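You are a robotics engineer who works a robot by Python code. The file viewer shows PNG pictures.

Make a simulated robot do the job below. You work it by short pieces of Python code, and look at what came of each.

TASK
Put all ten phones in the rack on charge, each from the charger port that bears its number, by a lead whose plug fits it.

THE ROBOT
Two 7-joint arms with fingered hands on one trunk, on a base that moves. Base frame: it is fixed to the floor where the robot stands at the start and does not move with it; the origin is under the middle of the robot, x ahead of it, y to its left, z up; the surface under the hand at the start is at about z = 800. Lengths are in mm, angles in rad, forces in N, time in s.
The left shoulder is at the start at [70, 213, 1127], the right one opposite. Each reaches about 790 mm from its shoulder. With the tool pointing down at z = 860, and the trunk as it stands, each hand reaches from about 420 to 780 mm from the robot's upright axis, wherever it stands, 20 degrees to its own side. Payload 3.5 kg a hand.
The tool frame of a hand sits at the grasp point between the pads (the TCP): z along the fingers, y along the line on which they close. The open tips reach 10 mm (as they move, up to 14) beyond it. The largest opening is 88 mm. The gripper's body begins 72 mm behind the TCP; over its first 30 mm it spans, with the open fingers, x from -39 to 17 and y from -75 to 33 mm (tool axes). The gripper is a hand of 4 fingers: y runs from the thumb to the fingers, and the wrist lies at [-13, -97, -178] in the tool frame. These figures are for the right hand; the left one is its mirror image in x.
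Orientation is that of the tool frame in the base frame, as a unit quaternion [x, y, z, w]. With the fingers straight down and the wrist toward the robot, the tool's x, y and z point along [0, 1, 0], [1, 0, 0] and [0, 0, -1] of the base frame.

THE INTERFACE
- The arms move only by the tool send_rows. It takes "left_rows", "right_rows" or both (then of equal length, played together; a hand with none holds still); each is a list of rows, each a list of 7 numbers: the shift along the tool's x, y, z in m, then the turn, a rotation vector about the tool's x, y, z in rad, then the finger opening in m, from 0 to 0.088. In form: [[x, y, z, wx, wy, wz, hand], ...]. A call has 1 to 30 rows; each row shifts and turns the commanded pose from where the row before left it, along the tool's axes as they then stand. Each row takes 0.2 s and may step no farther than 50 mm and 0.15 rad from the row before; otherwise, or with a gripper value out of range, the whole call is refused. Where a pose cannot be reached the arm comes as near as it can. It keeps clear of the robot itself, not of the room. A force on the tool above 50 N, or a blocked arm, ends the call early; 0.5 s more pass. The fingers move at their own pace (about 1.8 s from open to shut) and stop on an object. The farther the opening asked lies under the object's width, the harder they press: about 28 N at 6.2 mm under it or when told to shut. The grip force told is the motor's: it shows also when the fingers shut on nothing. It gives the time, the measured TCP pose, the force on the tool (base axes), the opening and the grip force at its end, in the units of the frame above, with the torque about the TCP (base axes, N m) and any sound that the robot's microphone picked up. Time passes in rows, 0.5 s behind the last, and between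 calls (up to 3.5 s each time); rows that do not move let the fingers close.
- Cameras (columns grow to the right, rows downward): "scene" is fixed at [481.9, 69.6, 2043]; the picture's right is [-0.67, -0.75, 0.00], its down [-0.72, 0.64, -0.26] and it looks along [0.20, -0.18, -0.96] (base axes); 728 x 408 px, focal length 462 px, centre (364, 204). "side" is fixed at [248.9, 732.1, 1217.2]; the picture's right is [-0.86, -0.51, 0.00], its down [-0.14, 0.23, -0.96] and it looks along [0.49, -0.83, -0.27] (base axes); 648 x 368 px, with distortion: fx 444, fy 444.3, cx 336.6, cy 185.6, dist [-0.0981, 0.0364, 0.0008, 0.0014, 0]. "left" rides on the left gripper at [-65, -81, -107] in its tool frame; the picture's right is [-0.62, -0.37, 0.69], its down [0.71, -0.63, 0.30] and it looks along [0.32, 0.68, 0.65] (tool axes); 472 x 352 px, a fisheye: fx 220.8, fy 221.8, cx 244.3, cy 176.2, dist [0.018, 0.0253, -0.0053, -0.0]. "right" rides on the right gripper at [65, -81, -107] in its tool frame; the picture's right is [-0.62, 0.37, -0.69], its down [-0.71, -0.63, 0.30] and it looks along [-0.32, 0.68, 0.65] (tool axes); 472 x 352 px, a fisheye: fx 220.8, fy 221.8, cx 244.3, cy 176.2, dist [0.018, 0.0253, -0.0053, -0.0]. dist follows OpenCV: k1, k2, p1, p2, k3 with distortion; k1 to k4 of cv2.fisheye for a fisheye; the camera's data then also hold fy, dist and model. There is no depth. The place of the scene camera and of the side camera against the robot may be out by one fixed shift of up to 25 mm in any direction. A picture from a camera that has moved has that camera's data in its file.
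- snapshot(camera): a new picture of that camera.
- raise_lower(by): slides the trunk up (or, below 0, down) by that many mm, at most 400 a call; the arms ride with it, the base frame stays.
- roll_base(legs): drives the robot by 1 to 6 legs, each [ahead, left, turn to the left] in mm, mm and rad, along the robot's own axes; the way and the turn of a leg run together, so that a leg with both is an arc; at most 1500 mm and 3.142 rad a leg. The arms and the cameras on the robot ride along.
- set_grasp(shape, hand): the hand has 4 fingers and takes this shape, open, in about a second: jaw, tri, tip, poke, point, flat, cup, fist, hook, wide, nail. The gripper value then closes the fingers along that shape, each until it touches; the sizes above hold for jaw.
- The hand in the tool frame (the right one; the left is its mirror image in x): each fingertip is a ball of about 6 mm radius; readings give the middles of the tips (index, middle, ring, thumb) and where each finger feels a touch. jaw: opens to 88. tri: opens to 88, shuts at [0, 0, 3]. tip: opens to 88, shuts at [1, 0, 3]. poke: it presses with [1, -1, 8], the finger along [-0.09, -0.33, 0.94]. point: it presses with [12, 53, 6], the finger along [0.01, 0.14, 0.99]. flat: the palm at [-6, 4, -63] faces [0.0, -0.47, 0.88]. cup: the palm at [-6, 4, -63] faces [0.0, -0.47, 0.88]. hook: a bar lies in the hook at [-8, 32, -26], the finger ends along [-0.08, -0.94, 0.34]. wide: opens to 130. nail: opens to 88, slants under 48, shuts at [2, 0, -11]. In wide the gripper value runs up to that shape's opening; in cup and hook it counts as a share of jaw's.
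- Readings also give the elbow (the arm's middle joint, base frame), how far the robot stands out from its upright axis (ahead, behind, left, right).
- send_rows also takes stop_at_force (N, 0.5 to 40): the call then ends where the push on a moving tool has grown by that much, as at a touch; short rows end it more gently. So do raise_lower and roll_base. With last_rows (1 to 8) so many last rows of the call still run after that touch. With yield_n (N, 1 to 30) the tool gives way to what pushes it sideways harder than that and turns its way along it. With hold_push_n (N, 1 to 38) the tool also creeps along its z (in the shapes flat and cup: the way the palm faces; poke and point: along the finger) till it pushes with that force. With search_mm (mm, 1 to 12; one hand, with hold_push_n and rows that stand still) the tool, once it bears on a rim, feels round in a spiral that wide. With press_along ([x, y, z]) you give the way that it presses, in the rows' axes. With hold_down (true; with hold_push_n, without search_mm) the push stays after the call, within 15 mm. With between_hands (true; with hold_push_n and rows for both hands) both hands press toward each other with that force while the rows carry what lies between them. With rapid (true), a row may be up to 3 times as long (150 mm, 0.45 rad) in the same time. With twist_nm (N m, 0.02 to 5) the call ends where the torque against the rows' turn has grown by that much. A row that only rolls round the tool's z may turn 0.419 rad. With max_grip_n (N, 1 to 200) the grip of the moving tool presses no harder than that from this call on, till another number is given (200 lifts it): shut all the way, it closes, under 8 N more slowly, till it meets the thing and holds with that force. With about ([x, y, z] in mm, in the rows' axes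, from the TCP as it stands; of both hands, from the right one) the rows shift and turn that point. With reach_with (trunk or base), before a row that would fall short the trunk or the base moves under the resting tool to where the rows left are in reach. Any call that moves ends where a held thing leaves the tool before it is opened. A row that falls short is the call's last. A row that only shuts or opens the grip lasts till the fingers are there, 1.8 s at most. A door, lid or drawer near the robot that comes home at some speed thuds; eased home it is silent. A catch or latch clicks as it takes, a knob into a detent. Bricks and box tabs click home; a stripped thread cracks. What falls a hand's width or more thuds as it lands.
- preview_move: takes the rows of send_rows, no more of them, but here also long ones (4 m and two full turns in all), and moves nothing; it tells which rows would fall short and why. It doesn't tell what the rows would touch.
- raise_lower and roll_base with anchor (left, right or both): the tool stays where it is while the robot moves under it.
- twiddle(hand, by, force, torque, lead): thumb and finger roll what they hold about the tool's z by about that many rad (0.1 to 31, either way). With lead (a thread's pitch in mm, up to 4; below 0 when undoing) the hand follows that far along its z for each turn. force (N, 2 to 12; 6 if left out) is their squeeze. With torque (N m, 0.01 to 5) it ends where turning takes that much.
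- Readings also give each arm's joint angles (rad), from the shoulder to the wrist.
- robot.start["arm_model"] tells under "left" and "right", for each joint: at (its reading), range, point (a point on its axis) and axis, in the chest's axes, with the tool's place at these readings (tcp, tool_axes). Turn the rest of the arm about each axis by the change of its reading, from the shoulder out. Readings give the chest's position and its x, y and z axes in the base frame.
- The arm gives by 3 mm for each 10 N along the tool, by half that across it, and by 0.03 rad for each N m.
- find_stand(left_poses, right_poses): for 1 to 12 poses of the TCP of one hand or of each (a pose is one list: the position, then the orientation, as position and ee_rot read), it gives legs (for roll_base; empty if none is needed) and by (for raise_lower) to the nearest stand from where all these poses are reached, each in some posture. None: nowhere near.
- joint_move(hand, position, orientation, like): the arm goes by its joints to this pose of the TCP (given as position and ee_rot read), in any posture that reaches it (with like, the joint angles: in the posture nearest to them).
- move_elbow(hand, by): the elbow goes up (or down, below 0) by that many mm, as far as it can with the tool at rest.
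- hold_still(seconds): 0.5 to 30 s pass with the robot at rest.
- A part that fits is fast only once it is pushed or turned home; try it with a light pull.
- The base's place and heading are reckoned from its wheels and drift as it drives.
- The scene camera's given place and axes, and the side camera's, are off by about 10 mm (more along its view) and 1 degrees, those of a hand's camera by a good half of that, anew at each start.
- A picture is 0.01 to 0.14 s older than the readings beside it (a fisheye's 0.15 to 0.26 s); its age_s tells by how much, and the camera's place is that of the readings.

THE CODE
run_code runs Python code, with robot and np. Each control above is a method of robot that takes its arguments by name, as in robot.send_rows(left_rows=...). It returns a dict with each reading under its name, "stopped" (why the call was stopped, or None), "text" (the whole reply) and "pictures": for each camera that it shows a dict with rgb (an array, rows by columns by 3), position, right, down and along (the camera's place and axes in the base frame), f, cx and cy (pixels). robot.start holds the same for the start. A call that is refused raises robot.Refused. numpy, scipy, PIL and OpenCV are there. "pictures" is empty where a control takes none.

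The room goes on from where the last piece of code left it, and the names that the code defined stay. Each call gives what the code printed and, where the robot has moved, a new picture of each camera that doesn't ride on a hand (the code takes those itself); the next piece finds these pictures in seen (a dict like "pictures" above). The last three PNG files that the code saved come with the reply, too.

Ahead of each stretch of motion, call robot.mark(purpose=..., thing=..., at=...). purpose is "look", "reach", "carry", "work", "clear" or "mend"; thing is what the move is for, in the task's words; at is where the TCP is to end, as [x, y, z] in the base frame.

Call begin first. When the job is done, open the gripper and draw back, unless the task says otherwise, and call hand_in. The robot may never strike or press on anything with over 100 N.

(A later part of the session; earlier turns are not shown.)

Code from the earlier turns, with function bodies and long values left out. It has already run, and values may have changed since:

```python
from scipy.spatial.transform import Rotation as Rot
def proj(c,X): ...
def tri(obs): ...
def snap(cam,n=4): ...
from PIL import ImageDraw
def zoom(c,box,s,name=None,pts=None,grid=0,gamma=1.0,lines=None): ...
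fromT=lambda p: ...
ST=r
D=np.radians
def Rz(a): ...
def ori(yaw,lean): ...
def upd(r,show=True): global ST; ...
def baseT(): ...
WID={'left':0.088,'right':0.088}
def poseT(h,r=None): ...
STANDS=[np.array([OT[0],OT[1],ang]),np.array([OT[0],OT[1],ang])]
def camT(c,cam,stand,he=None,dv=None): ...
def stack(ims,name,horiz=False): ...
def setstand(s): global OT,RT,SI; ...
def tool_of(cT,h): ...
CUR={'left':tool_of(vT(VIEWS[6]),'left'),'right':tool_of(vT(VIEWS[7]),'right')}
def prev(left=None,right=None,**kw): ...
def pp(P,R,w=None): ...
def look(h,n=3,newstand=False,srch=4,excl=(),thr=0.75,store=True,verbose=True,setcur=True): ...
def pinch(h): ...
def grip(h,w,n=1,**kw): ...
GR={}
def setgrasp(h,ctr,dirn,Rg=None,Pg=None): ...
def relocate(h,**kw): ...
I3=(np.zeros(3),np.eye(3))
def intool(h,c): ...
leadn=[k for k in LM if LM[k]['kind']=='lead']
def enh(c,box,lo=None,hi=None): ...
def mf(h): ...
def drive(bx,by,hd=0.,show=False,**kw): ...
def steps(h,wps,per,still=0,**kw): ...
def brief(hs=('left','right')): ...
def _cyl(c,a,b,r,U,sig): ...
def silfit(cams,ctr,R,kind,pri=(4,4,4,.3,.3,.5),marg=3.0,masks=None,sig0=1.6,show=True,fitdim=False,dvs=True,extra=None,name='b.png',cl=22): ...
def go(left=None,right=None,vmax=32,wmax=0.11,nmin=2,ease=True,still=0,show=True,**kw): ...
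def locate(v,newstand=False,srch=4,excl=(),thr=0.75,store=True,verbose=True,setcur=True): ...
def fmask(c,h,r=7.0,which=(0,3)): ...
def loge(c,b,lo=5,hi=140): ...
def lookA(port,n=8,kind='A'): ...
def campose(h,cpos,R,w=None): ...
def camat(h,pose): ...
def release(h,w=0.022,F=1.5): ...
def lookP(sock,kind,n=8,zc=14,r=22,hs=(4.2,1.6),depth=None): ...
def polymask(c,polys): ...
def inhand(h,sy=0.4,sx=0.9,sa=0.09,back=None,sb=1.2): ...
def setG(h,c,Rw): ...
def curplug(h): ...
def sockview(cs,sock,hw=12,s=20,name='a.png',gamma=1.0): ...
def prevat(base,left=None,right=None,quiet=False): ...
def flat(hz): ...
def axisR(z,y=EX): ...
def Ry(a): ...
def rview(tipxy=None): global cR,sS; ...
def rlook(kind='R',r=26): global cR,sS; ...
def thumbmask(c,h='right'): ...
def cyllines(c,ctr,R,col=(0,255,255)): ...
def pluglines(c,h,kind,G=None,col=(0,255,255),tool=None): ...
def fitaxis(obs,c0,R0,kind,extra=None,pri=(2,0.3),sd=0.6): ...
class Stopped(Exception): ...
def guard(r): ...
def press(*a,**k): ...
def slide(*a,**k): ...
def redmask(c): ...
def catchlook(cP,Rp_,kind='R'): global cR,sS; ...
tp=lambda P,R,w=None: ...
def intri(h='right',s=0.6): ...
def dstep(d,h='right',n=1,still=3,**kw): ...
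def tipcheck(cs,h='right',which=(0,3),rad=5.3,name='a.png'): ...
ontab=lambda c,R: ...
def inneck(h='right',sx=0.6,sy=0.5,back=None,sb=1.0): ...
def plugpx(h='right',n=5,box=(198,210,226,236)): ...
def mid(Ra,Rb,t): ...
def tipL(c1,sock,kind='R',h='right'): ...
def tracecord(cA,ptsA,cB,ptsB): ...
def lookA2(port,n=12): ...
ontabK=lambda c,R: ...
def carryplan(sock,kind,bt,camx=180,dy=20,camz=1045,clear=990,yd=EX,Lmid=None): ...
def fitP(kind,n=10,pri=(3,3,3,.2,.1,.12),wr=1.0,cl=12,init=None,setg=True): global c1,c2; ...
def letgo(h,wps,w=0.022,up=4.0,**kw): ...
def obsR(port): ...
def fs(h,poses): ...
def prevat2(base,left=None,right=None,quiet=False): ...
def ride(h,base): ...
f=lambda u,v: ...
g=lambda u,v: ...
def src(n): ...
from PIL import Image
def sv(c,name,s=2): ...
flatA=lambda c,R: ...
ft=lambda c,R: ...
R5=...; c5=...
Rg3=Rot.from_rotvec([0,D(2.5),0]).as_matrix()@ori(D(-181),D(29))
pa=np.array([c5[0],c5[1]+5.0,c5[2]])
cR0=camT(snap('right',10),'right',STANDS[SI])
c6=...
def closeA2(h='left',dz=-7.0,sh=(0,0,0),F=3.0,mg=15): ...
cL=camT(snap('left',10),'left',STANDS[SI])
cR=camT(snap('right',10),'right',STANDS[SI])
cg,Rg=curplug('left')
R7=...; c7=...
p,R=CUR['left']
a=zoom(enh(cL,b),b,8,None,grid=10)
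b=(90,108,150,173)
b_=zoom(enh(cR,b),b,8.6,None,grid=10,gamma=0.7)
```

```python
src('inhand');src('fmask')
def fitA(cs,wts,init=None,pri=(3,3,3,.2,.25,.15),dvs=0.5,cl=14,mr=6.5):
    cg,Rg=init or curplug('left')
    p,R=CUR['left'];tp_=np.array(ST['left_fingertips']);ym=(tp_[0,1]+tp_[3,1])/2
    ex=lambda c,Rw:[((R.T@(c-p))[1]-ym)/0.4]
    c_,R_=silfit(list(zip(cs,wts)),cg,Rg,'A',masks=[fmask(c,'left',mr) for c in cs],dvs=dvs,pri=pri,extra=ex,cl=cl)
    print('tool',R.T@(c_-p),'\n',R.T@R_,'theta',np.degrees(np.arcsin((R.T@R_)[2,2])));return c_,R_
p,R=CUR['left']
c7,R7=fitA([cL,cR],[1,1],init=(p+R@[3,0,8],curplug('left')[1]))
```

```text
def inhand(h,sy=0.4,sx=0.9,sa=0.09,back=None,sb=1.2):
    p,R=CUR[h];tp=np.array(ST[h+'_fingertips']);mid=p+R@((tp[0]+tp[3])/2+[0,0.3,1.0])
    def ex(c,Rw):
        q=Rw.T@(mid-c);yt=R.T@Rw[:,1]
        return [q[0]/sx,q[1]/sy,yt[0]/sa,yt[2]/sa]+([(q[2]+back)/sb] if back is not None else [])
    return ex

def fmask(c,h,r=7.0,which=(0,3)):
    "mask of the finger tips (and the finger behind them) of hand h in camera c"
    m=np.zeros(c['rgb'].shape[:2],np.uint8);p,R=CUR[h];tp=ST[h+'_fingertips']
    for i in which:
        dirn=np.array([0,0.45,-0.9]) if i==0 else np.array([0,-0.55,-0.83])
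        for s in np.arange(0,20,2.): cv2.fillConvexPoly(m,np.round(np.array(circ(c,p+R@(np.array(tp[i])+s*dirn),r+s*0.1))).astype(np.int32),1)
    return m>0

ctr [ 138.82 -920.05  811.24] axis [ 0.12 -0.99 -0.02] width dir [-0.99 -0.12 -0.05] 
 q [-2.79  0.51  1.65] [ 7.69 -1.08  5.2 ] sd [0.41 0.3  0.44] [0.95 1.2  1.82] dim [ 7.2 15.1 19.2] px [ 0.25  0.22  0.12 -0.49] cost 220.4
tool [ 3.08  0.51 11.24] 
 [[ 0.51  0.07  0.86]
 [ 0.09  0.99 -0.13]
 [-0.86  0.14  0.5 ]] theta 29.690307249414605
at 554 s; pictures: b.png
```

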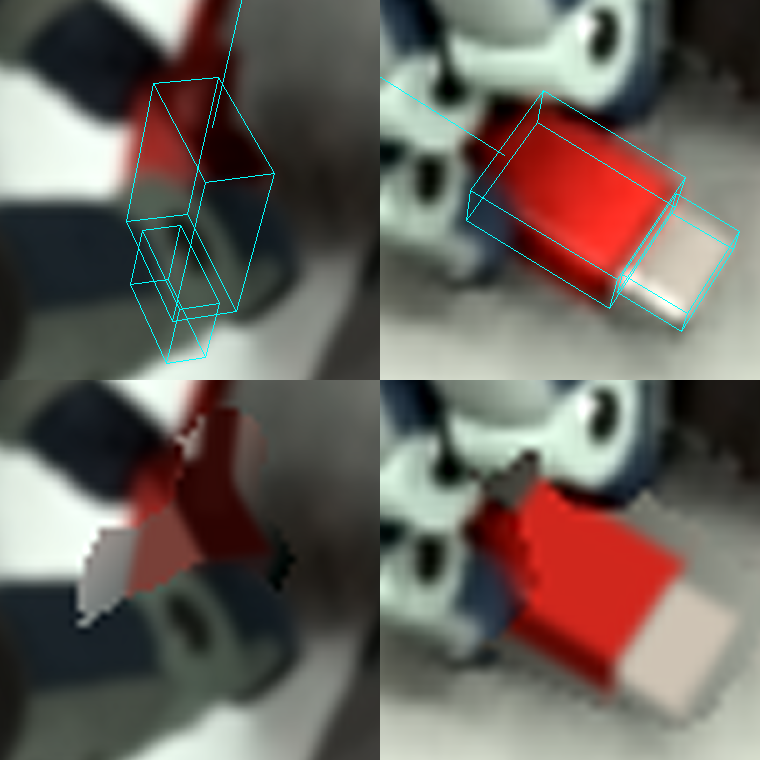

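```python
setG('left',c7,R7)
grip('left',0.0,n=2,max_grip_n=15);print(ST['left_fingertips'])
cL=camT(snap('left',10),'left',STANDS[SI]);cR=camT(snap('right',10),'right',STANDS[SI]);CUR['left']=tool_of(cL,'left')
c7,R7=fitA([cL,cR],[1,1],mr=6.0)
ct=intool('left',snap('left',8));b_=(225,175,290,245)
Gnew=(CUR['left'][1].T@(c7-CUR['left'][0]),CUR['left'][1].T@R7)
GR['left']=(np.array([3.03,-0.4,9.17]),np.array([[0.58,-0.04,0.82],[0.06,1,0],[-0.81,0.05,0.58]]))
a=zoom(enh(ct,b_),b_,8,None,grid=10,lines=pluglines(ct,'left','A',tool=I3))
GR['left']=Gnew
b=zoom(enh(ct,b_),b_,8,None,grid=10,lines=pluglines(ct,'left','A',tool=I3))
stack([a,b,zoom(enh(ct,b_),b_,8,None,grid=10,gamma=0.6)],'a.png',True)
```

```text
t 554.2 stopped: None []
  left T [ 139.  -913.4  820.6] F [ 0.  -0.1  0.1] w 12.5 g 7.1 q [ 1.83  0.36  0.29  1.27 -0.59 -0.85 -2.32]  [[-0.4, 8.6, 2.8], -, -, [0.1, -7.3, 3.0]]
[[0.0, 11.8, 2.4], [6.9, -1.8, -48.4], [20.4, -5.0, -54.1], [0.3, -12.1, 1.7]]
ctr [ 139.06 -919.93  812.5 ] axis [ 0.06 -1.    0.01] width dir [-1.   -0.06 -0.06] 
 q [ 1.6  -0.3  -0.06] [-3.2   1.88  0.45] sd [0.39 0.32 0.41] [0.85 1.04 1.28] dim [ 7.2 15.1 19.2] px [ 0.33  0.49 -0.23 -0.41] cost 214.3
tool [3.82 0.36 9.8 ] 
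 [[ 0.48  0.02  0.88]
 [ 0.1   0.99 -0.08]
 [-0.87  0.12  0.47]] theta 28.322125225771337
at 554 s; pictures: scene, side, b.png, a.png
```

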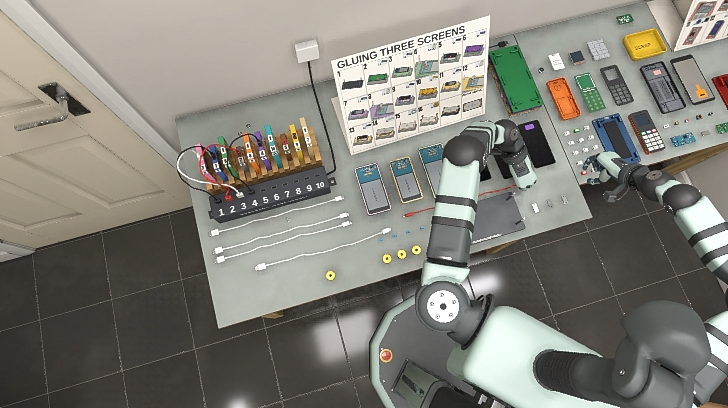

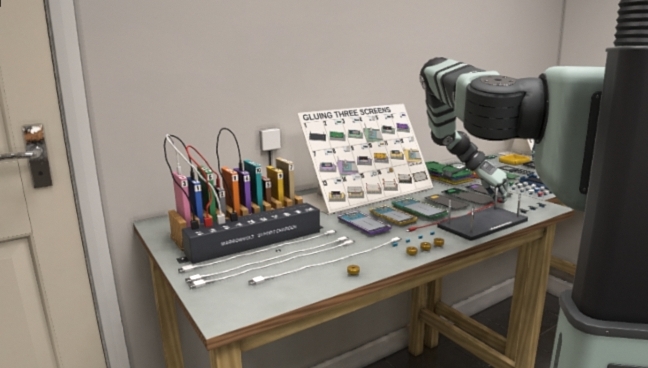

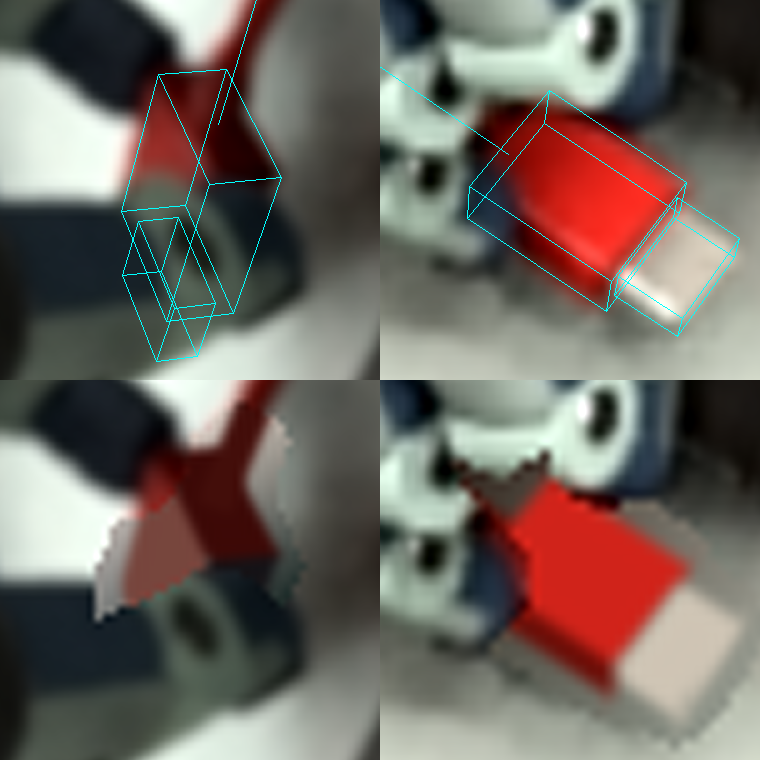

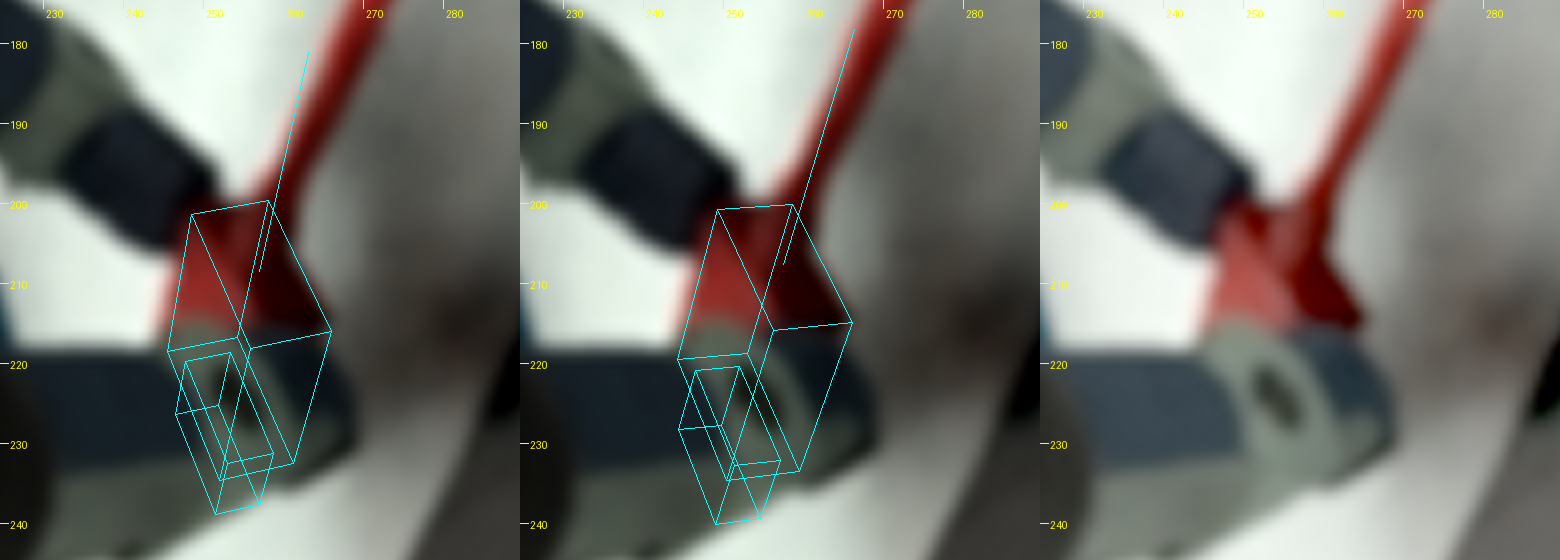

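```python
print(ST['stands out'],baseT())
bt=(-290,-317,0.)
def unride(pose,base):
    b=baseT();A=Rz(b[2]-base[2]);return (A@(np.asarray(pose[0])-[base[0],base[1],0])+[b[0],b[1],0],A@pose[1],*pose[2:])
Lend=unride(pp([138,-117,1215],ori(0,D(4)),0.0),bt);Rend=unride(pp([120,-345,945],ori(D(0),D(25)),0.022),bt)
print(Lend[0],Rend[0])
WL=[pp([139,-895,900],ori(D(-181),D(20)),0),pp([139,-840,1010],ori(D(-178),D(12)),0),pp([139,-770,1100],ori(D(-172),D(6)),0),pp([140,-730,1185],ori(D(-160),D(4)),0),pp([140,-745,1215],ori(D(-105),D(4)),0),Lend]
WR=[(CUR['right'][0]+[-15,0,15],CUR['right'][1],0.024),Rend]
r=prev(left=WL,right=WR,vmax=40,wmax=0.14,ease=False)
print(np.degrees(Rot.from_matrix(CUR['right'][1]).as_euler('zyx')),CUR['right'][1])
```

```text
[641.0, 265.0, 374.0, 364.0] [-307.11 -606.91   -0.81]
[ 133.47 -778.84 1218.79] [ -44.76 -924.28  948.44]
25 ['every row is in reach']
[ -83.46    1.22 -170.34] [[ 0.11  0.99  0.02]
 [ 0.98 -0.12  0.17]
 [ 0.17  0.   -0.99]]
at 554 s; pictures: scene, side
```

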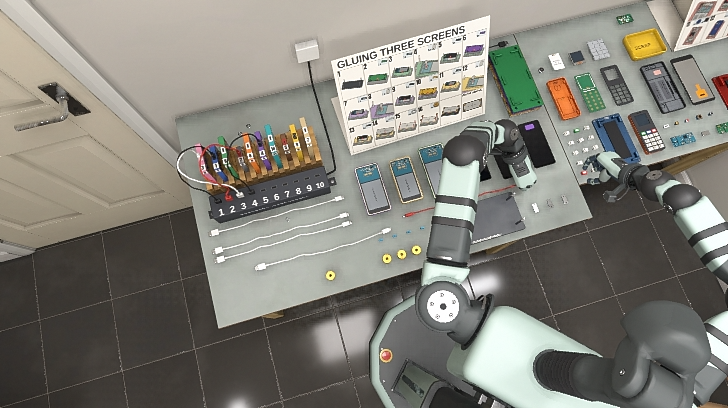

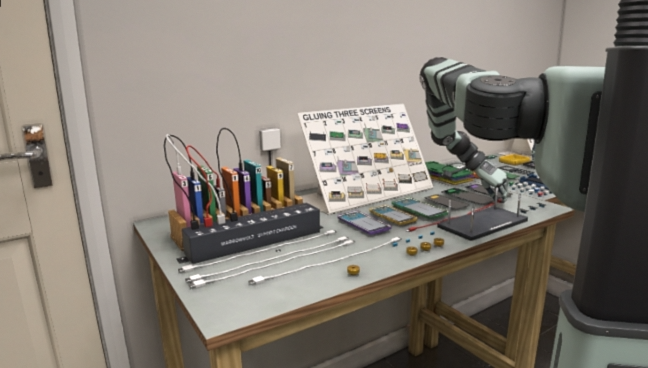

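```python
robot.mark(purpose='carry',thing='red lead',at=fromT(Lend[0]).tolist())
WL=[pp([139,-897,900],ori(D(-181),D(20)),0),pp([140,-845,1010],ori(D(-180),D(12)),0),pp([141,-770,1095],ori(D(-178),D(6)),0),pp([143,-720,1150],ori(D(-176),D(4)),0),pp([145,-715,1205],ori(D(-165),D(4)),0),pp([141,-745,1217],ori(D(-105),D(4)),0),Lend]
go(left=WL,right=WR,vmax=26,wmax=0.11,max_grip_n=15)
sd=snap('side',4);sv(sd,'a.png')
sS=camT(sd,'side',STANDS[0]);print(proj(sS,np.array([[112,-842,875],[112,-653,875],pinch('left')+[8,7,0]]))*2)
```

```text
t 563.3 stopped: None []
  left T [ 132.6 -779.2 1221. ] F [-0.4 -0.3  1.4] w 11.1 g 6.8 q [ 2.94  0.6   1.02  1.85  1.36 -0.5  -0.48]  [[-0.8, 8.2, 3.3], -, -, [0.5, -7.7, 3.1]]
  right T [ -47.3 -925.8  950. ] F [-0.1 -0.3  0.5] w 21.1 g 0.0 q [2.04 0.56 1.24 2.4  1.02 0.52 0.35] 
[[991.87 374.63]
 [896.76 398.98]
 [960.48 116.28]]
at 564 s; pictures: scene, side, a.png
```

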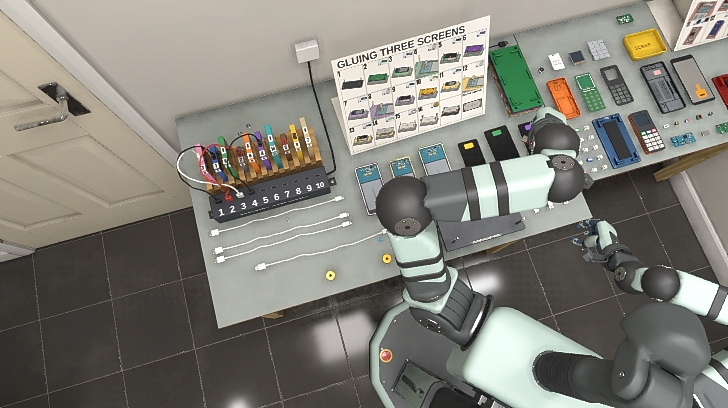

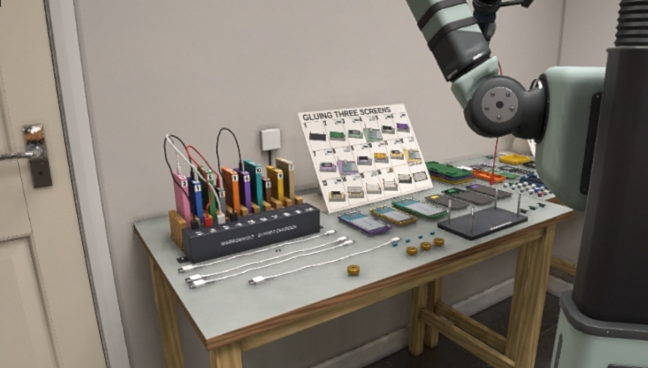

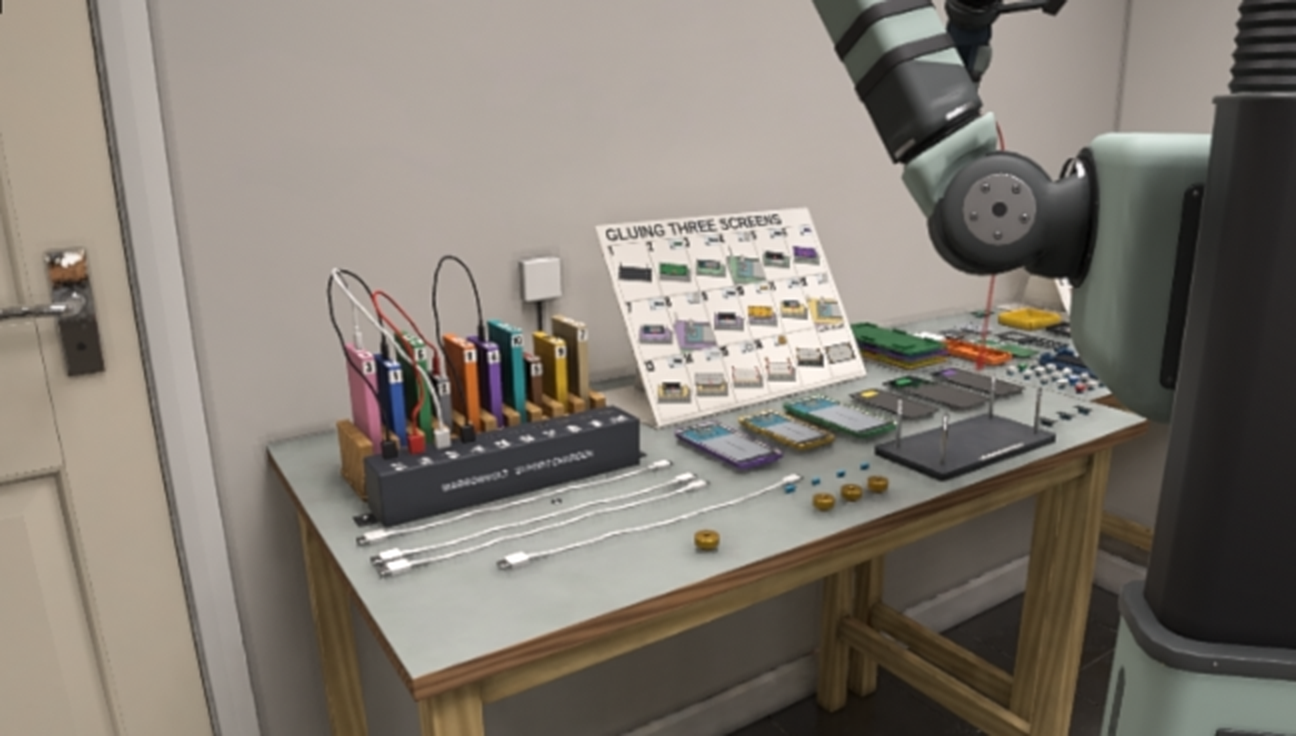

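```python
cR=camT(snap('right',4),'right',STANDS[SI]);cL=camT(snap('left',4),'left',STANDS[SI]);sS=camT(snap('side',6),'side',STANDS[0])
Image.fromarray(np.hstack([np.clip(cL['rgb'],0,255),np.clip(cR['rgb'],0,255)]).astype(np.uint8)).resize((1888,704),Image.LANCZOS).save('c.png')
zoom(sS,(460,150,530,215),10,'a.png',grid=10)
```

```text
at 566 s; pictures: c.png, a.png
```

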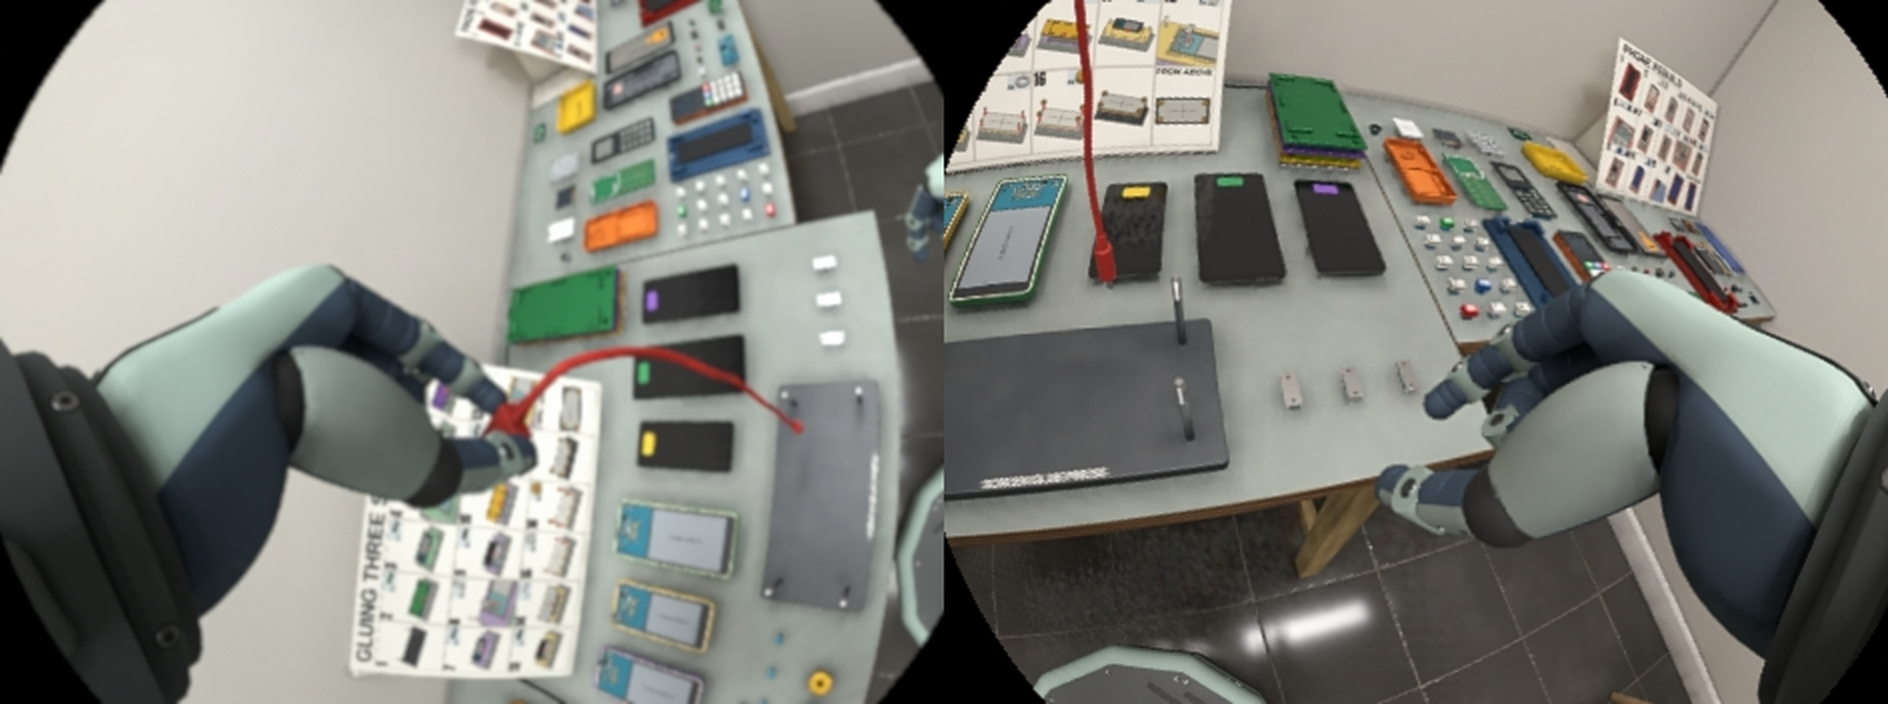

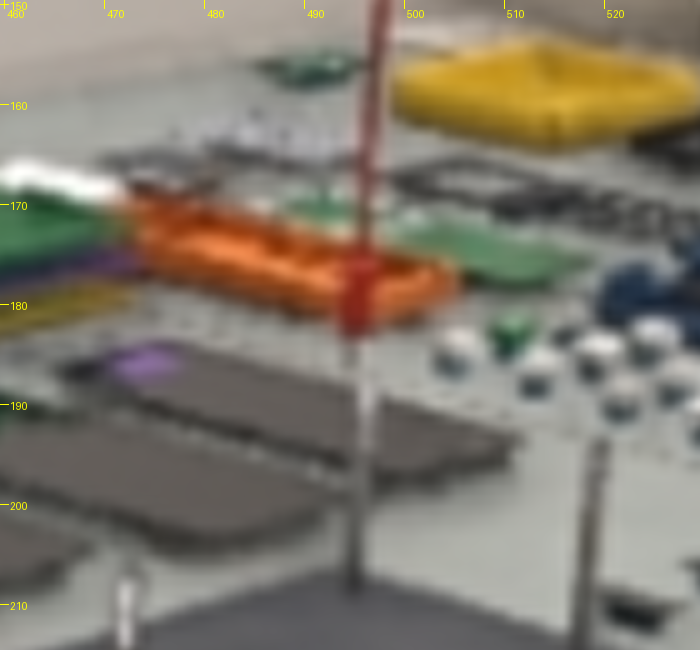

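```python
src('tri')
print(tri([(cL,(799/2,431/2)),(cR,((1109-944)/2,289/2))]))
print(tri([(cL,(783/2,391/2)),(cR,((1175-944)/2,279/2))]))
```

```text
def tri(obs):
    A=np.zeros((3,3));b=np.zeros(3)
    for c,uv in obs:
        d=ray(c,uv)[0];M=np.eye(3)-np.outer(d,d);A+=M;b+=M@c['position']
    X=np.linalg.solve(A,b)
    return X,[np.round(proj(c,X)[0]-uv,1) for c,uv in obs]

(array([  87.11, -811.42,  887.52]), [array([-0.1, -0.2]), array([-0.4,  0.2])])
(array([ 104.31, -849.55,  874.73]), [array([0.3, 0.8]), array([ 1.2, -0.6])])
at 566 s; pictures: none, as the robot has not moved
```

```python
robot.mark(purpose='carry',thing='red lead',at=fromT([146,-110,1215]).tolist())
drive(*bt)
brief()
cR=relocate('right',excl=leadn,srch=14)
cL=look('left',excl=leadn,store=False,srch=6)
print(baseT())
Image.fromarray(np.hstack([np.clip(cL['rgb'],0,255),np.clip(cR['rgb'],0,255)]).astype(np.uint8)).resize((1888,704),Image.LANCZOS).save('c.png')
```

```text
drive: stopped None baseT [-286.77 -324.14   -0.  ] []
t 569.6 stopped: None []
  left T [ 139.1 -122.2 1221.2] F [0.1 0.5 0.3] w 10.8 g 6.8 q [ 2.94  0.6   1.02  1.85  1.36 -0.5  -0.48]  [[0.1, 8.0, 3.5], -, -, [0.7, -8.1, 3.4]]
  right T [ 123.  -352.6  949.2] F [-0.5  0.1 -0.4] w 21.1 g 0.0 q [2.04 0.56 1.24 2.4  1.01 0.52 0.35] 
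right n 33 inl 31 med 0.14 dv [-5.62  3.62 -0.52] [ 0.11  0.66 -2.05] sd [0.36 0.44 0.33]
baseT [-292.36 -319.84   -0.01]
  pinch at [ 117.12 -349.05  944.01] was [ 122.28 -350.97  944.67] dR [-2.12 -0.03 -0.98]
left n 28 inl 27 med 0.12 dv [ 0.53 -0.43 -0.65] [ 0.25  1.18 -0.39] sd [0.7  0.69 0.62]
  pinch at [ 133.01 -118.62 1215.53] was [ 133.26 -118.54 1216.01] dR [1.04 0.51 0.58]
[-292.36 -319.84   -0.01]
at 572 s; pictures: scene, side, c.png
```

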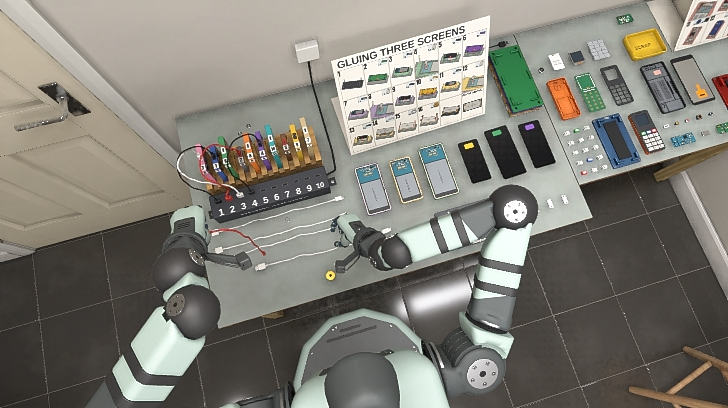

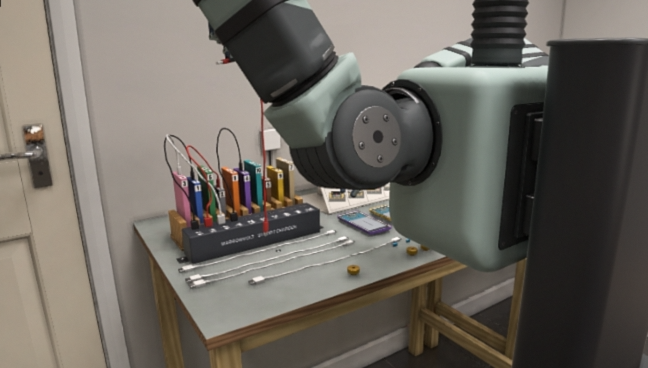

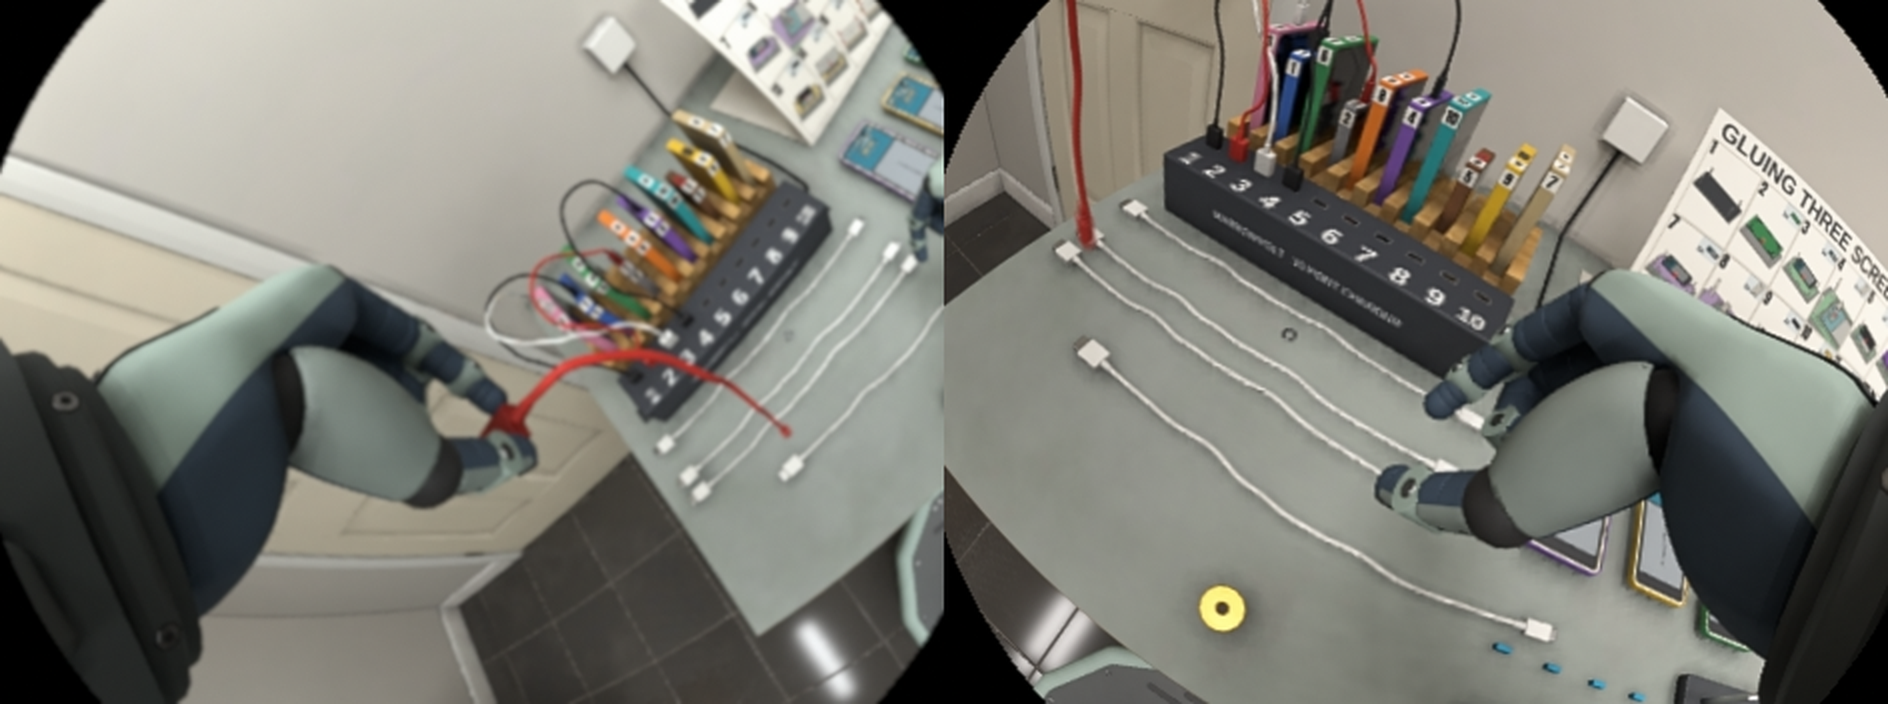

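```python
np.set_printoptions(precision=2,suppress=True,linewidth=200)
G=globals()
for k,v in list(G.items()):
    if isinstance(v,np.ndarray) and v.shape==(3,3) and not k.startswith('_'): print(k,'z',v[:,2],'y',v[:,1])
for k,v in list(G.items()):
    if isinstance(v,np.ndarray) and v.shape==(3,) and not k.startswith('_') and 790<v[2]<1200: print(k,v)
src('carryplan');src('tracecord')
```

```text
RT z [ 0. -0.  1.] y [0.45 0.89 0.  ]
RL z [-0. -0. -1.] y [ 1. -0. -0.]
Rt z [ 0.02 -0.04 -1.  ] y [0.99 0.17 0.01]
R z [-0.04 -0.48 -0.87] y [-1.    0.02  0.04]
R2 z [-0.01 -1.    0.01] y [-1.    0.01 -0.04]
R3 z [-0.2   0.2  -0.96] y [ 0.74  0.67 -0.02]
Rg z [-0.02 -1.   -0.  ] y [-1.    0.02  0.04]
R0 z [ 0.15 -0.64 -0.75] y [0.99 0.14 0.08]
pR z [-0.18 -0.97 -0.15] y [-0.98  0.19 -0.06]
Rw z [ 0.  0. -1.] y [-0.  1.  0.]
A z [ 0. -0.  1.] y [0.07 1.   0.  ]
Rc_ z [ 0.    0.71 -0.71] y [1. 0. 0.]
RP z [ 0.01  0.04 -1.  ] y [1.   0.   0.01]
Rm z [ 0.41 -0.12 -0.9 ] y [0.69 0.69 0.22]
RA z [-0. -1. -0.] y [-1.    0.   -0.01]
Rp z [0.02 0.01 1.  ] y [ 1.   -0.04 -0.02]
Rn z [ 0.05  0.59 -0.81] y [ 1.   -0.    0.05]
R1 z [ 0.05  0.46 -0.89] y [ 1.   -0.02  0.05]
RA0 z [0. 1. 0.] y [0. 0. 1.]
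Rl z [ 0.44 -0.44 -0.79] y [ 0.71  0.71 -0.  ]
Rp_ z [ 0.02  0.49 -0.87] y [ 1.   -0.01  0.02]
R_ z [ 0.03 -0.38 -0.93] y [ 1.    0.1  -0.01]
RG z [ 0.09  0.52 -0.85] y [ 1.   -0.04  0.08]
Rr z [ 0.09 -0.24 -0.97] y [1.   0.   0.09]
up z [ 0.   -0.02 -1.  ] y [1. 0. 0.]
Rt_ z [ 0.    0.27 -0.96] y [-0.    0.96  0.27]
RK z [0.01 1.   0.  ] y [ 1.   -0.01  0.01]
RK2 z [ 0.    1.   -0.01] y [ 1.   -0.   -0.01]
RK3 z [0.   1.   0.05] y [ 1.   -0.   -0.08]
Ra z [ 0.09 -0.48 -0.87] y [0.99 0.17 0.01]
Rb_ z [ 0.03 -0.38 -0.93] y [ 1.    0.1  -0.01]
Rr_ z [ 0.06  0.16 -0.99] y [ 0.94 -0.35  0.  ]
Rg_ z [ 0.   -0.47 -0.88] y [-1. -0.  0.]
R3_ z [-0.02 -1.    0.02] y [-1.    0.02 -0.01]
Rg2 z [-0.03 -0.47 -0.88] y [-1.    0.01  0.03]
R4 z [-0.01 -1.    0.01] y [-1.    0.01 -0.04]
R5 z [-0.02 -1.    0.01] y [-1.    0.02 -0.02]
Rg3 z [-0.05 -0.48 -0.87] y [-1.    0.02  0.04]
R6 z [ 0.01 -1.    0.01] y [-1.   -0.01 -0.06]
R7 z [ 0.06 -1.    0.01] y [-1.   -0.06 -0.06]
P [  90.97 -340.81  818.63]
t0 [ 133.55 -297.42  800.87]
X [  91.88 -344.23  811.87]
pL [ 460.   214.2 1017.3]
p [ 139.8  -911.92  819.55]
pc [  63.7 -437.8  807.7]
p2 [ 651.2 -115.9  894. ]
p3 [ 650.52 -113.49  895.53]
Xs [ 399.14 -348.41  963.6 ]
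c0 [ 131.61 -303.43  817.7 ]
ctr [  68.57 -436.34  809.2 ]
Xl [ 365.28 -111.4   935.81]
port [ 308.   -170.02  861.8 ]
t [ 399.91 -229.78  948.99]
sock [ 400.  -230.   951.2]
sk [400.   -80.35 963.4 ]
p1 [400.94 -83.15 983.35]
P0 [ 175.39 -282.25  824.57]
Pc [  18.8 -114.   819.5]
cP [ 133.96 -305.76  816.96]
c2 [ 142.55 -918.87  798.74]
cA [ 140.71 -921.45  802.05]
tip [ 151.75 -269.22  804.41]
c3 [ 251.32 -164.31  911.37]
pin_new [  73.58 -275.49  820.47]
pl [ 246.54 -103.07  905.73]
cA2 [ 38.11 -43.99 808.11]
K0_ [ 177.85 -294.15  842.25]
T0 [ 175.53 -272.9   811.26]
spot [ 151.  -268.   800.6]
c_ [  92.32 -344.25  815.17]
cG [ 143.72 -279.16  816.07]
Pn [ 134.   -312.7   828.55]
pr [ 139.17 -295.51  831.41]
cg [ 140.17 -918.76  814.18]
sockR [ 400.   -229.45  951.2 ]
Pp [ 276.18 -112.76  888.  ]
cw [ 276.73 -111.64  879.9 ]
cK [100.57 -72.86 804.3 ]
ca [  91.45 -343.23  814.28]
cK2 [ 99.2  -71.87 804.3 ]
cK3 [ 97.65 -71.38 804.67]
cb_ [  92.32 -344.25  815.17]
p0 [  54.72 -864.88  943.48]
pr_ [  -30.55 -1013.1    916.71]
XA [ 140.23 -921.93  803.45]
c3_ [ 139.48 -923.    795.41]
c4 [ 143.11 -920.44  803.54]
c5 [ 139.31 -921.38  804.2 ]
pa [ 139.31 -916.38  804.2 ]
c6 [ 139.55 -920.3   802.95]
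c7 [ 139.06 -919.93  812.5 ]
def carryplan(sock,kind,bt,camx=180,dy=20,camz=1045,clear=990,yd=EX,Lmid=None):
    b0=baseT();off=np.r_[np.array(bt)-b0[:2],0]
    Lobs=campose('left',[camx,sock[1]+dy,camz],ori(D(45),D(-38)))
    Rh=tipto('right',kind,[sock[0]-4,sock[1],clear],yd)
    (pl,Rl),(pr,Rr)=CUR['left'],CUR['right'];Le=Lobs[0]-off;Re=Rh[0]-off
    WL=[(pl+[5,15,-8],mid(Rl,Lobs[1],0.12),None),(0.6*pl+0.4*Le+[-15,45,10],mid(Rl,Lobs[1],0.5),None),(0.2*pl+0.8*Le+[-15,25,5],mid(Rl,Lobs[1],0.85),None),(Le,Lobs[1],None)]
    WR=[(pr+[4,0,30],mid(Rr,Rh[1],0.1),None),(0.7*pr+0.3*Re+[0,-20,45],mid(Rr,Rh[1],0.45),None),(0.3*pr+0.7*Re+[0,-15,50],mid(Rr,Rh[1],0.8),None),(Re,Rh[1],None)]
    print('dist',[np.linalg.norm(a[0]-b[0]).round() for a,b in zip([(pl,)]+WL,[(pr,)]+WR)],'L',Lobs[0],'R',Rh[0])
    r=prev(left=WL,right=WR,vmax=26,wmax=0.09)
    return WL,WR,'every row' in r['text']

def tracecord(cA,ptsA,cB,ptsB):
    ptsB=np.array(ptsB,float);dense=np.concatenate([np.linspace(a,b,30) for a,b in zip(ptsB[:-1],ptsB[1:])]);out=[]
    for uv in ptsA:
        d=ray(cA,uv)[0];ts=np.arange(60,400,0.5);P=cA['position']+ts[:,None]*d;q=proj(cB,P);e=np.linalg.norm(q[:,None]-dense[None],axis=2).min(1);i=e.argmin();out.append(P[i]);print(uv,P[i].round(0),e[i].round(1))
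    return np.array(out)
at 572 s; pictures: none, as the robot has not moved
```

```python
cL=look('left',6,excl=leadn,store=False,verbose=False);cR=look('right',6,excl=leadn,store=False,verbose=False);sS=camT(snap('side',6),'side',STANDS[0])
cg,Rg=curplug('left');print(cg,Rg[:,2])
from scipy.optimize import minimize
def rod(p0,a0,par,pin=None,init=None,N=34):
    "planar cord in (Y,Z): starts at p0 heading a0; par=(length, bending length, plug weight in mm of cord)"
    L,l,W=par;ds=L/N;seg=np.r_[np.full(N,ds),28.];k=np.ones(N+1);k[0]=2;k[:2]*=3;k[-1]=6;k[-2]=3
    def pts(a): return p0+np.r_[[[0,0]],np.cumsum(seg[:,None]*np.c_[np.cos(a),np.sin(a)],0)]
    def E(a):
        P=pts(a);m=(P[1:]+P[:-1])/2;e=0.5*l**3*np.sum(k*np.diff(np.r_[a0,a])**2)/ds+ds*m[:-1,1].sum()+W*(P[-2,1]*0.6+P[-1,1]*0.4)
        e+=20*np.sum(np.clip(802.5-P[:-1,1],0,None)**2)
        if pin is not None: e+=40*np.sum((P[-1]-pin)**2)
        return e/1000
    a=init if init is not None else np.minimum(a0+np.arange(1,N+2)*0.2,1.5*np.pi)
    s=minimize(E,a,method='L-BFGS-B',options=dict(maxiter=3000,maxfun=200000));return pts(s.x),s.x
back=cg-Rg[:,2]*9.6;a0=np.arctan2(-Rg[2,2],-Rg[1,2])
for par in [(321,45,60),(321,55,60),(321,65,100)]:
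    P,a=rod(back[1:],a0,par);print(par,P[-1],P[:,0].min(),P[:,1].max())
P,a=rod(back[1:],a0,(321,55,60));P3=np.c_[np.full(len(P),back[0]),P]
stack([zoom(c,(0,0,472,352),2,lines=[(P3,(0,255,255))] if False else [proj(c,P3)]) if False else zoom(c,(0,0,472,352),2,pts=proj(c,P3)) for c in (cL,cR)],'a.png',True)
```

```text
[ 134.1 -114.6 1209.6] [-0.07  0.91 -0.41]
(321, 45, 60) [-159.28  888.9 ] -159.28453662518328 1215.4962608652393
(321, 55, 60) [-169.63  895.39] -169.62556138499883 1216.431467674636
(321, 65, 100) [-178.25  900.47] -178.2531912900604 1217.4399651599892
at 572 s; pictures: a.png
```

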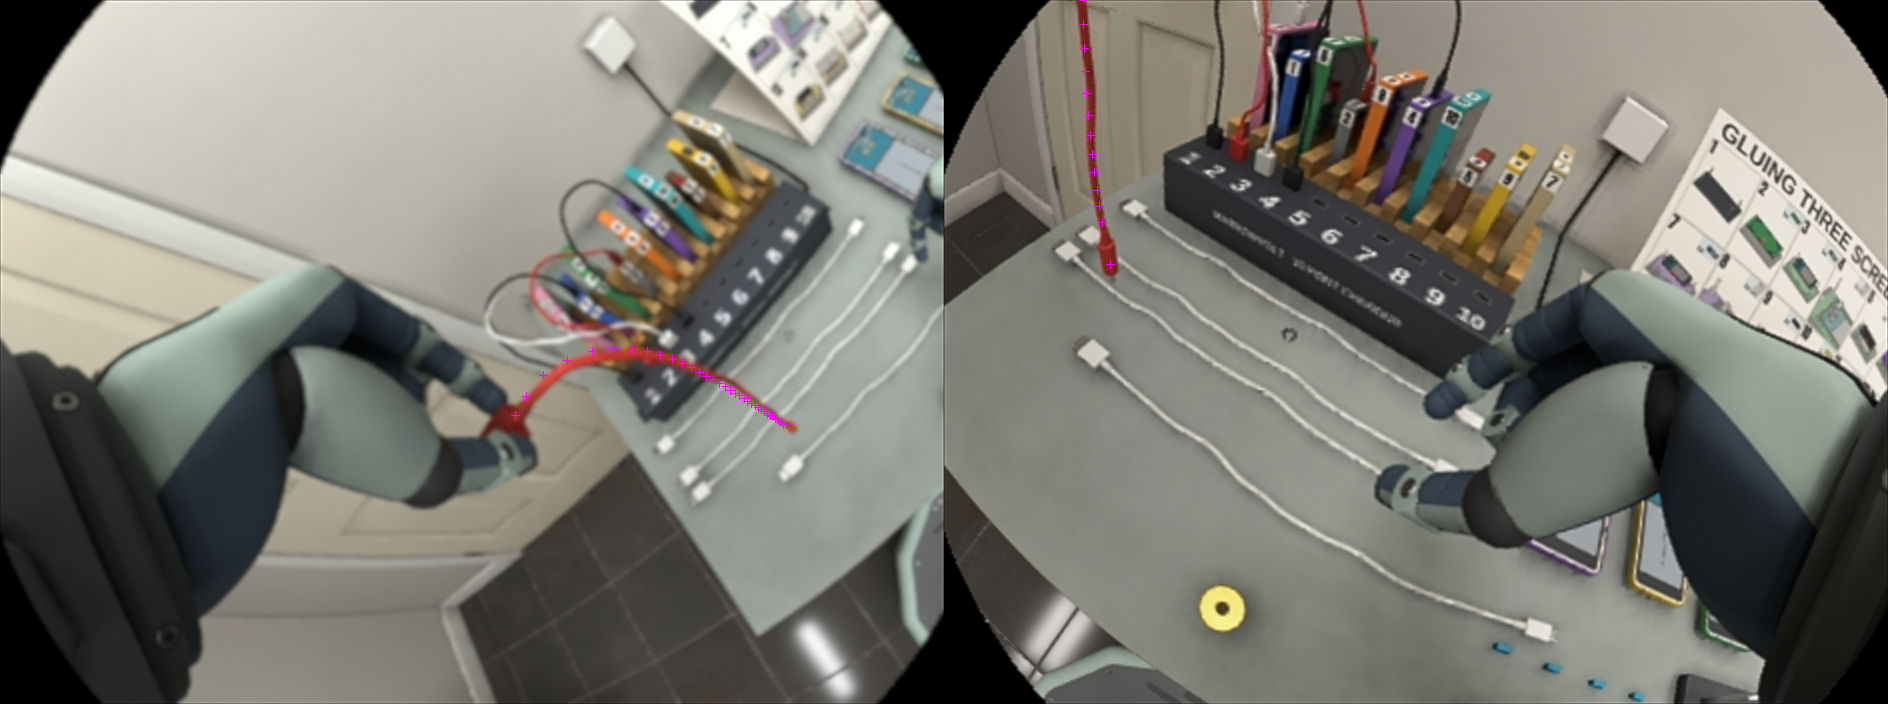

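```python
par=(329,56,60)
P,a=rod(back[1:],a0,par);print(P[-1]);pin0=np.array([P[-1,0],801.5]);drop=P[-1,1]-801.5
import matplotlib
def draw(Ps,name='a.png',s=1.6,box=(-330,30,790,1180)):
    im=Image.new('RGB',(int((box[1]-box[0])*s),int((box[3]-box[2])*s)),(255,255,255));d=ImageDraw.Draw(im)
    cols=[(255,0,0),(0,150,0),(0,0,255),(200,120,0),(150,0,150),(0,150,150),(0,0,0),(120,120,120)]
    for P,c in zip(Ps,cols): d.line([((box[1]-y)*s,(box[3]-z)*s) for y,z in P],fill=c,width=2)
    im.save(name)
Ps=[]
for dy,dz in [(0,-5),(0,-15),(0,-30),(40,-15),(40,-30),(80,-30),(80,-60),(-40,-10)]:
    ai=a.copy();ai[-12:]+=0.2
    P,a2=rod(back[1:]+[dy,-drop+dz],a0,par,pin=pin0,init=ai);Ps.append(P)
    ax=np.array([np.cos(a2[-1]),np.sin(a2[-1])]);nx=np.array([-ax[1],ax[0]]);neck=P[-1]-ax*32
    s_=(P-neck)@-ax;o_=(P-neck)@nx
    print(dy,dz,'lean',round(np.degrees(a2[-1])-270,1),'offset at 60/100/150',np.interp([60,100,150],s_[::-1][:22],o_[::-1][:22]))
draw(Ps)
```

```text
[-170.47  887.97]
Traceback (most recent call last):
  File "code301", line 3, in <module>
    import matplotlib
ModuleNotFoundError: No module named 'matplotlib'
at 572 s; pictures: none, as the robot has not moved
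```

```python
def draw(Ps,name='a.png',s=1.6,box=(-330,30,790,1180)):
    im=Image.new('RGB',(int((box[1]-box[0])*s),int((box[3]-box[2])*s)),(255,255,255));d=ImageDraw.Draw(im)
    cols=[(255,0,0),(0,150,0),(0,0,255),(200,120,0),(150,0,150),(0,150,150),(0,0,0),(120,120,120)]
    for P,c in zip(Ps,cols): d.line([((box[1]-y)*s,(box[3]-z)*s) for y,z in P],fill=c,width=2)
    im.save(name)
Ps=[]
for dy,dz in [(0,-5),(0,-15),(0,-30),(40,-15),(40,-30),(80,-30),(80,-60),(-40,-10)]:
    ai=a.copy();ai[-12:]+=0.2
    P,a2=rod(back[1:]+[dy,-drop+dz],a0,par,pin=pin0,init=ai);Ps.append(P)
    ax=np.array([np.cos(a2[-1]),np.sin(a2[-1])]);nx=np.array([-ax[1],ax[0]]);neck=P[-1]-ax*32
    s_=(P-neck)@-ax;o_=(P-neck)@nx
    print(dy,dz,'lean',round(np.degrees(a2[-1])-270,1),'offset at 60/100/150',np.interp([60,100,150],s_[::-1][:22],o_[::-1][:22]))
draw(Ps)
```

```text
0 -5 lean 4.3 offset at 60/100/150 [1.26 3.5  7.24]
0 -15 lean 22.5 offset at 60/100/150 [ 9.06 26.01 53.05]
0 -30 lean 41.2 offset at 60/100/150 [ 18.78  62.04 116.18]
40 -15 lean -31.6 offset at 60/100/150 [-11.16 -32.56 -66.82]
40 -30 lean 28.8 offset at 60/100/150 [ 17.64  55.86 108.35]
80 -30 lean -49.6 offset at 60/100/150 [-14.55 -44.94 -98.73]
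80 -60 lean -79.1 offset at 60/100/150 [ -32.18 -146.9  -146.9 ]
-40 -10 lean 24.2 offset at 60/100/150 [ 6.23 17.47 36.18]
at 572 s; pictures: a.png
```

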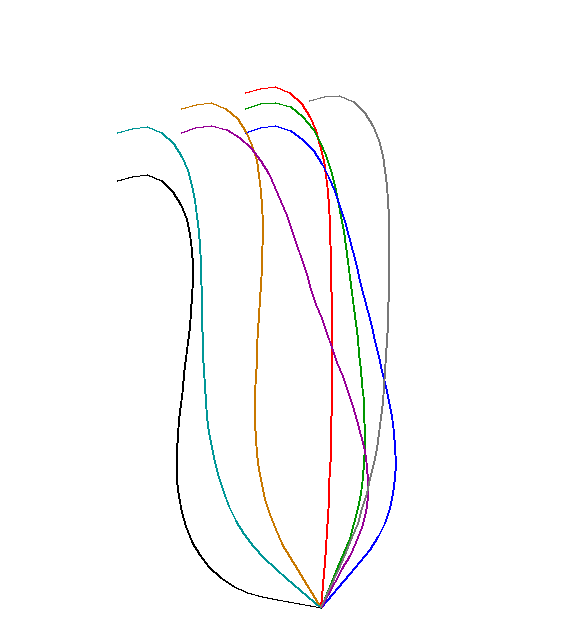

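```python
pl=pinch('left');RL_=CUR['left'][1];print(pl,tri([(cL,(793/2,429/2)),(cR,((1112-944)/2,279/2))]))
RLn=ori(0,D(4))
WL=[pp([141,-160,1185],RLn,0),pp([146,-196,1150],RLn,0),pp([146,-200,1136],RLn,0)]
WR=[tp([128,-342,915],ori(D(0),D(29)),0.021),tp([140,-332,882],ori(D(0),D(32)),0.021)]
robot.mark(purpose='carry',thing='red lead, round plug',at=fromT([146,-185,1101]).tolist())
r=prev(left=WL,right=WR,vmax=14)
if 'every row' in r['text']:
    go(left=WL,right=WR,vmax=12,still=2,max_grip_n=15)
    cR=look('right',3,excl=leadn,store=False,verbose=False);cL=look('left',3,excl=leadn,store=False,verbose=False)
    Image.fromarray(np.hstack([np.clip(cL['rgb'],0,255),np.clip(cR['rgb'],0,255)]).astype(np.uint8)).resize((1888,704),Image.LANCZOS).save('c.png')
    print(pinch('left'),pinch('right'))
```

```text
[ 133.04 -118.82 1215.33] (array([ 132.7 , -171.27,  886.53]), [array([-0.1, -0.2]), array([-0.4,  0.2])])
10 ['every row is in reach']
t 575.6 stopped: None []
  left T [ 146.6 -200.7 1140.7] F [0.  0.3 0.1] w 10.8 g 6.8 q [ 2.76  0.44  1.1   2.02  1.22 -0.34 -0.1 ]  [[0.7, 7.9, 3.2], -, -, [1.7, -8.1, 3.3]]
  right T [ 138.9 -333.7  885.1] F [ 0.2  0.  -0.2] w 19.2 g 0.0 q [ 1.76  0.63  1.15  2.27  0.66  0.73 -0.04] 
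[ 145.65 -201.15 1136.09] [ 139.19 -331.7   880.74]
at 577 s; pictures: scene, side, c.png
```

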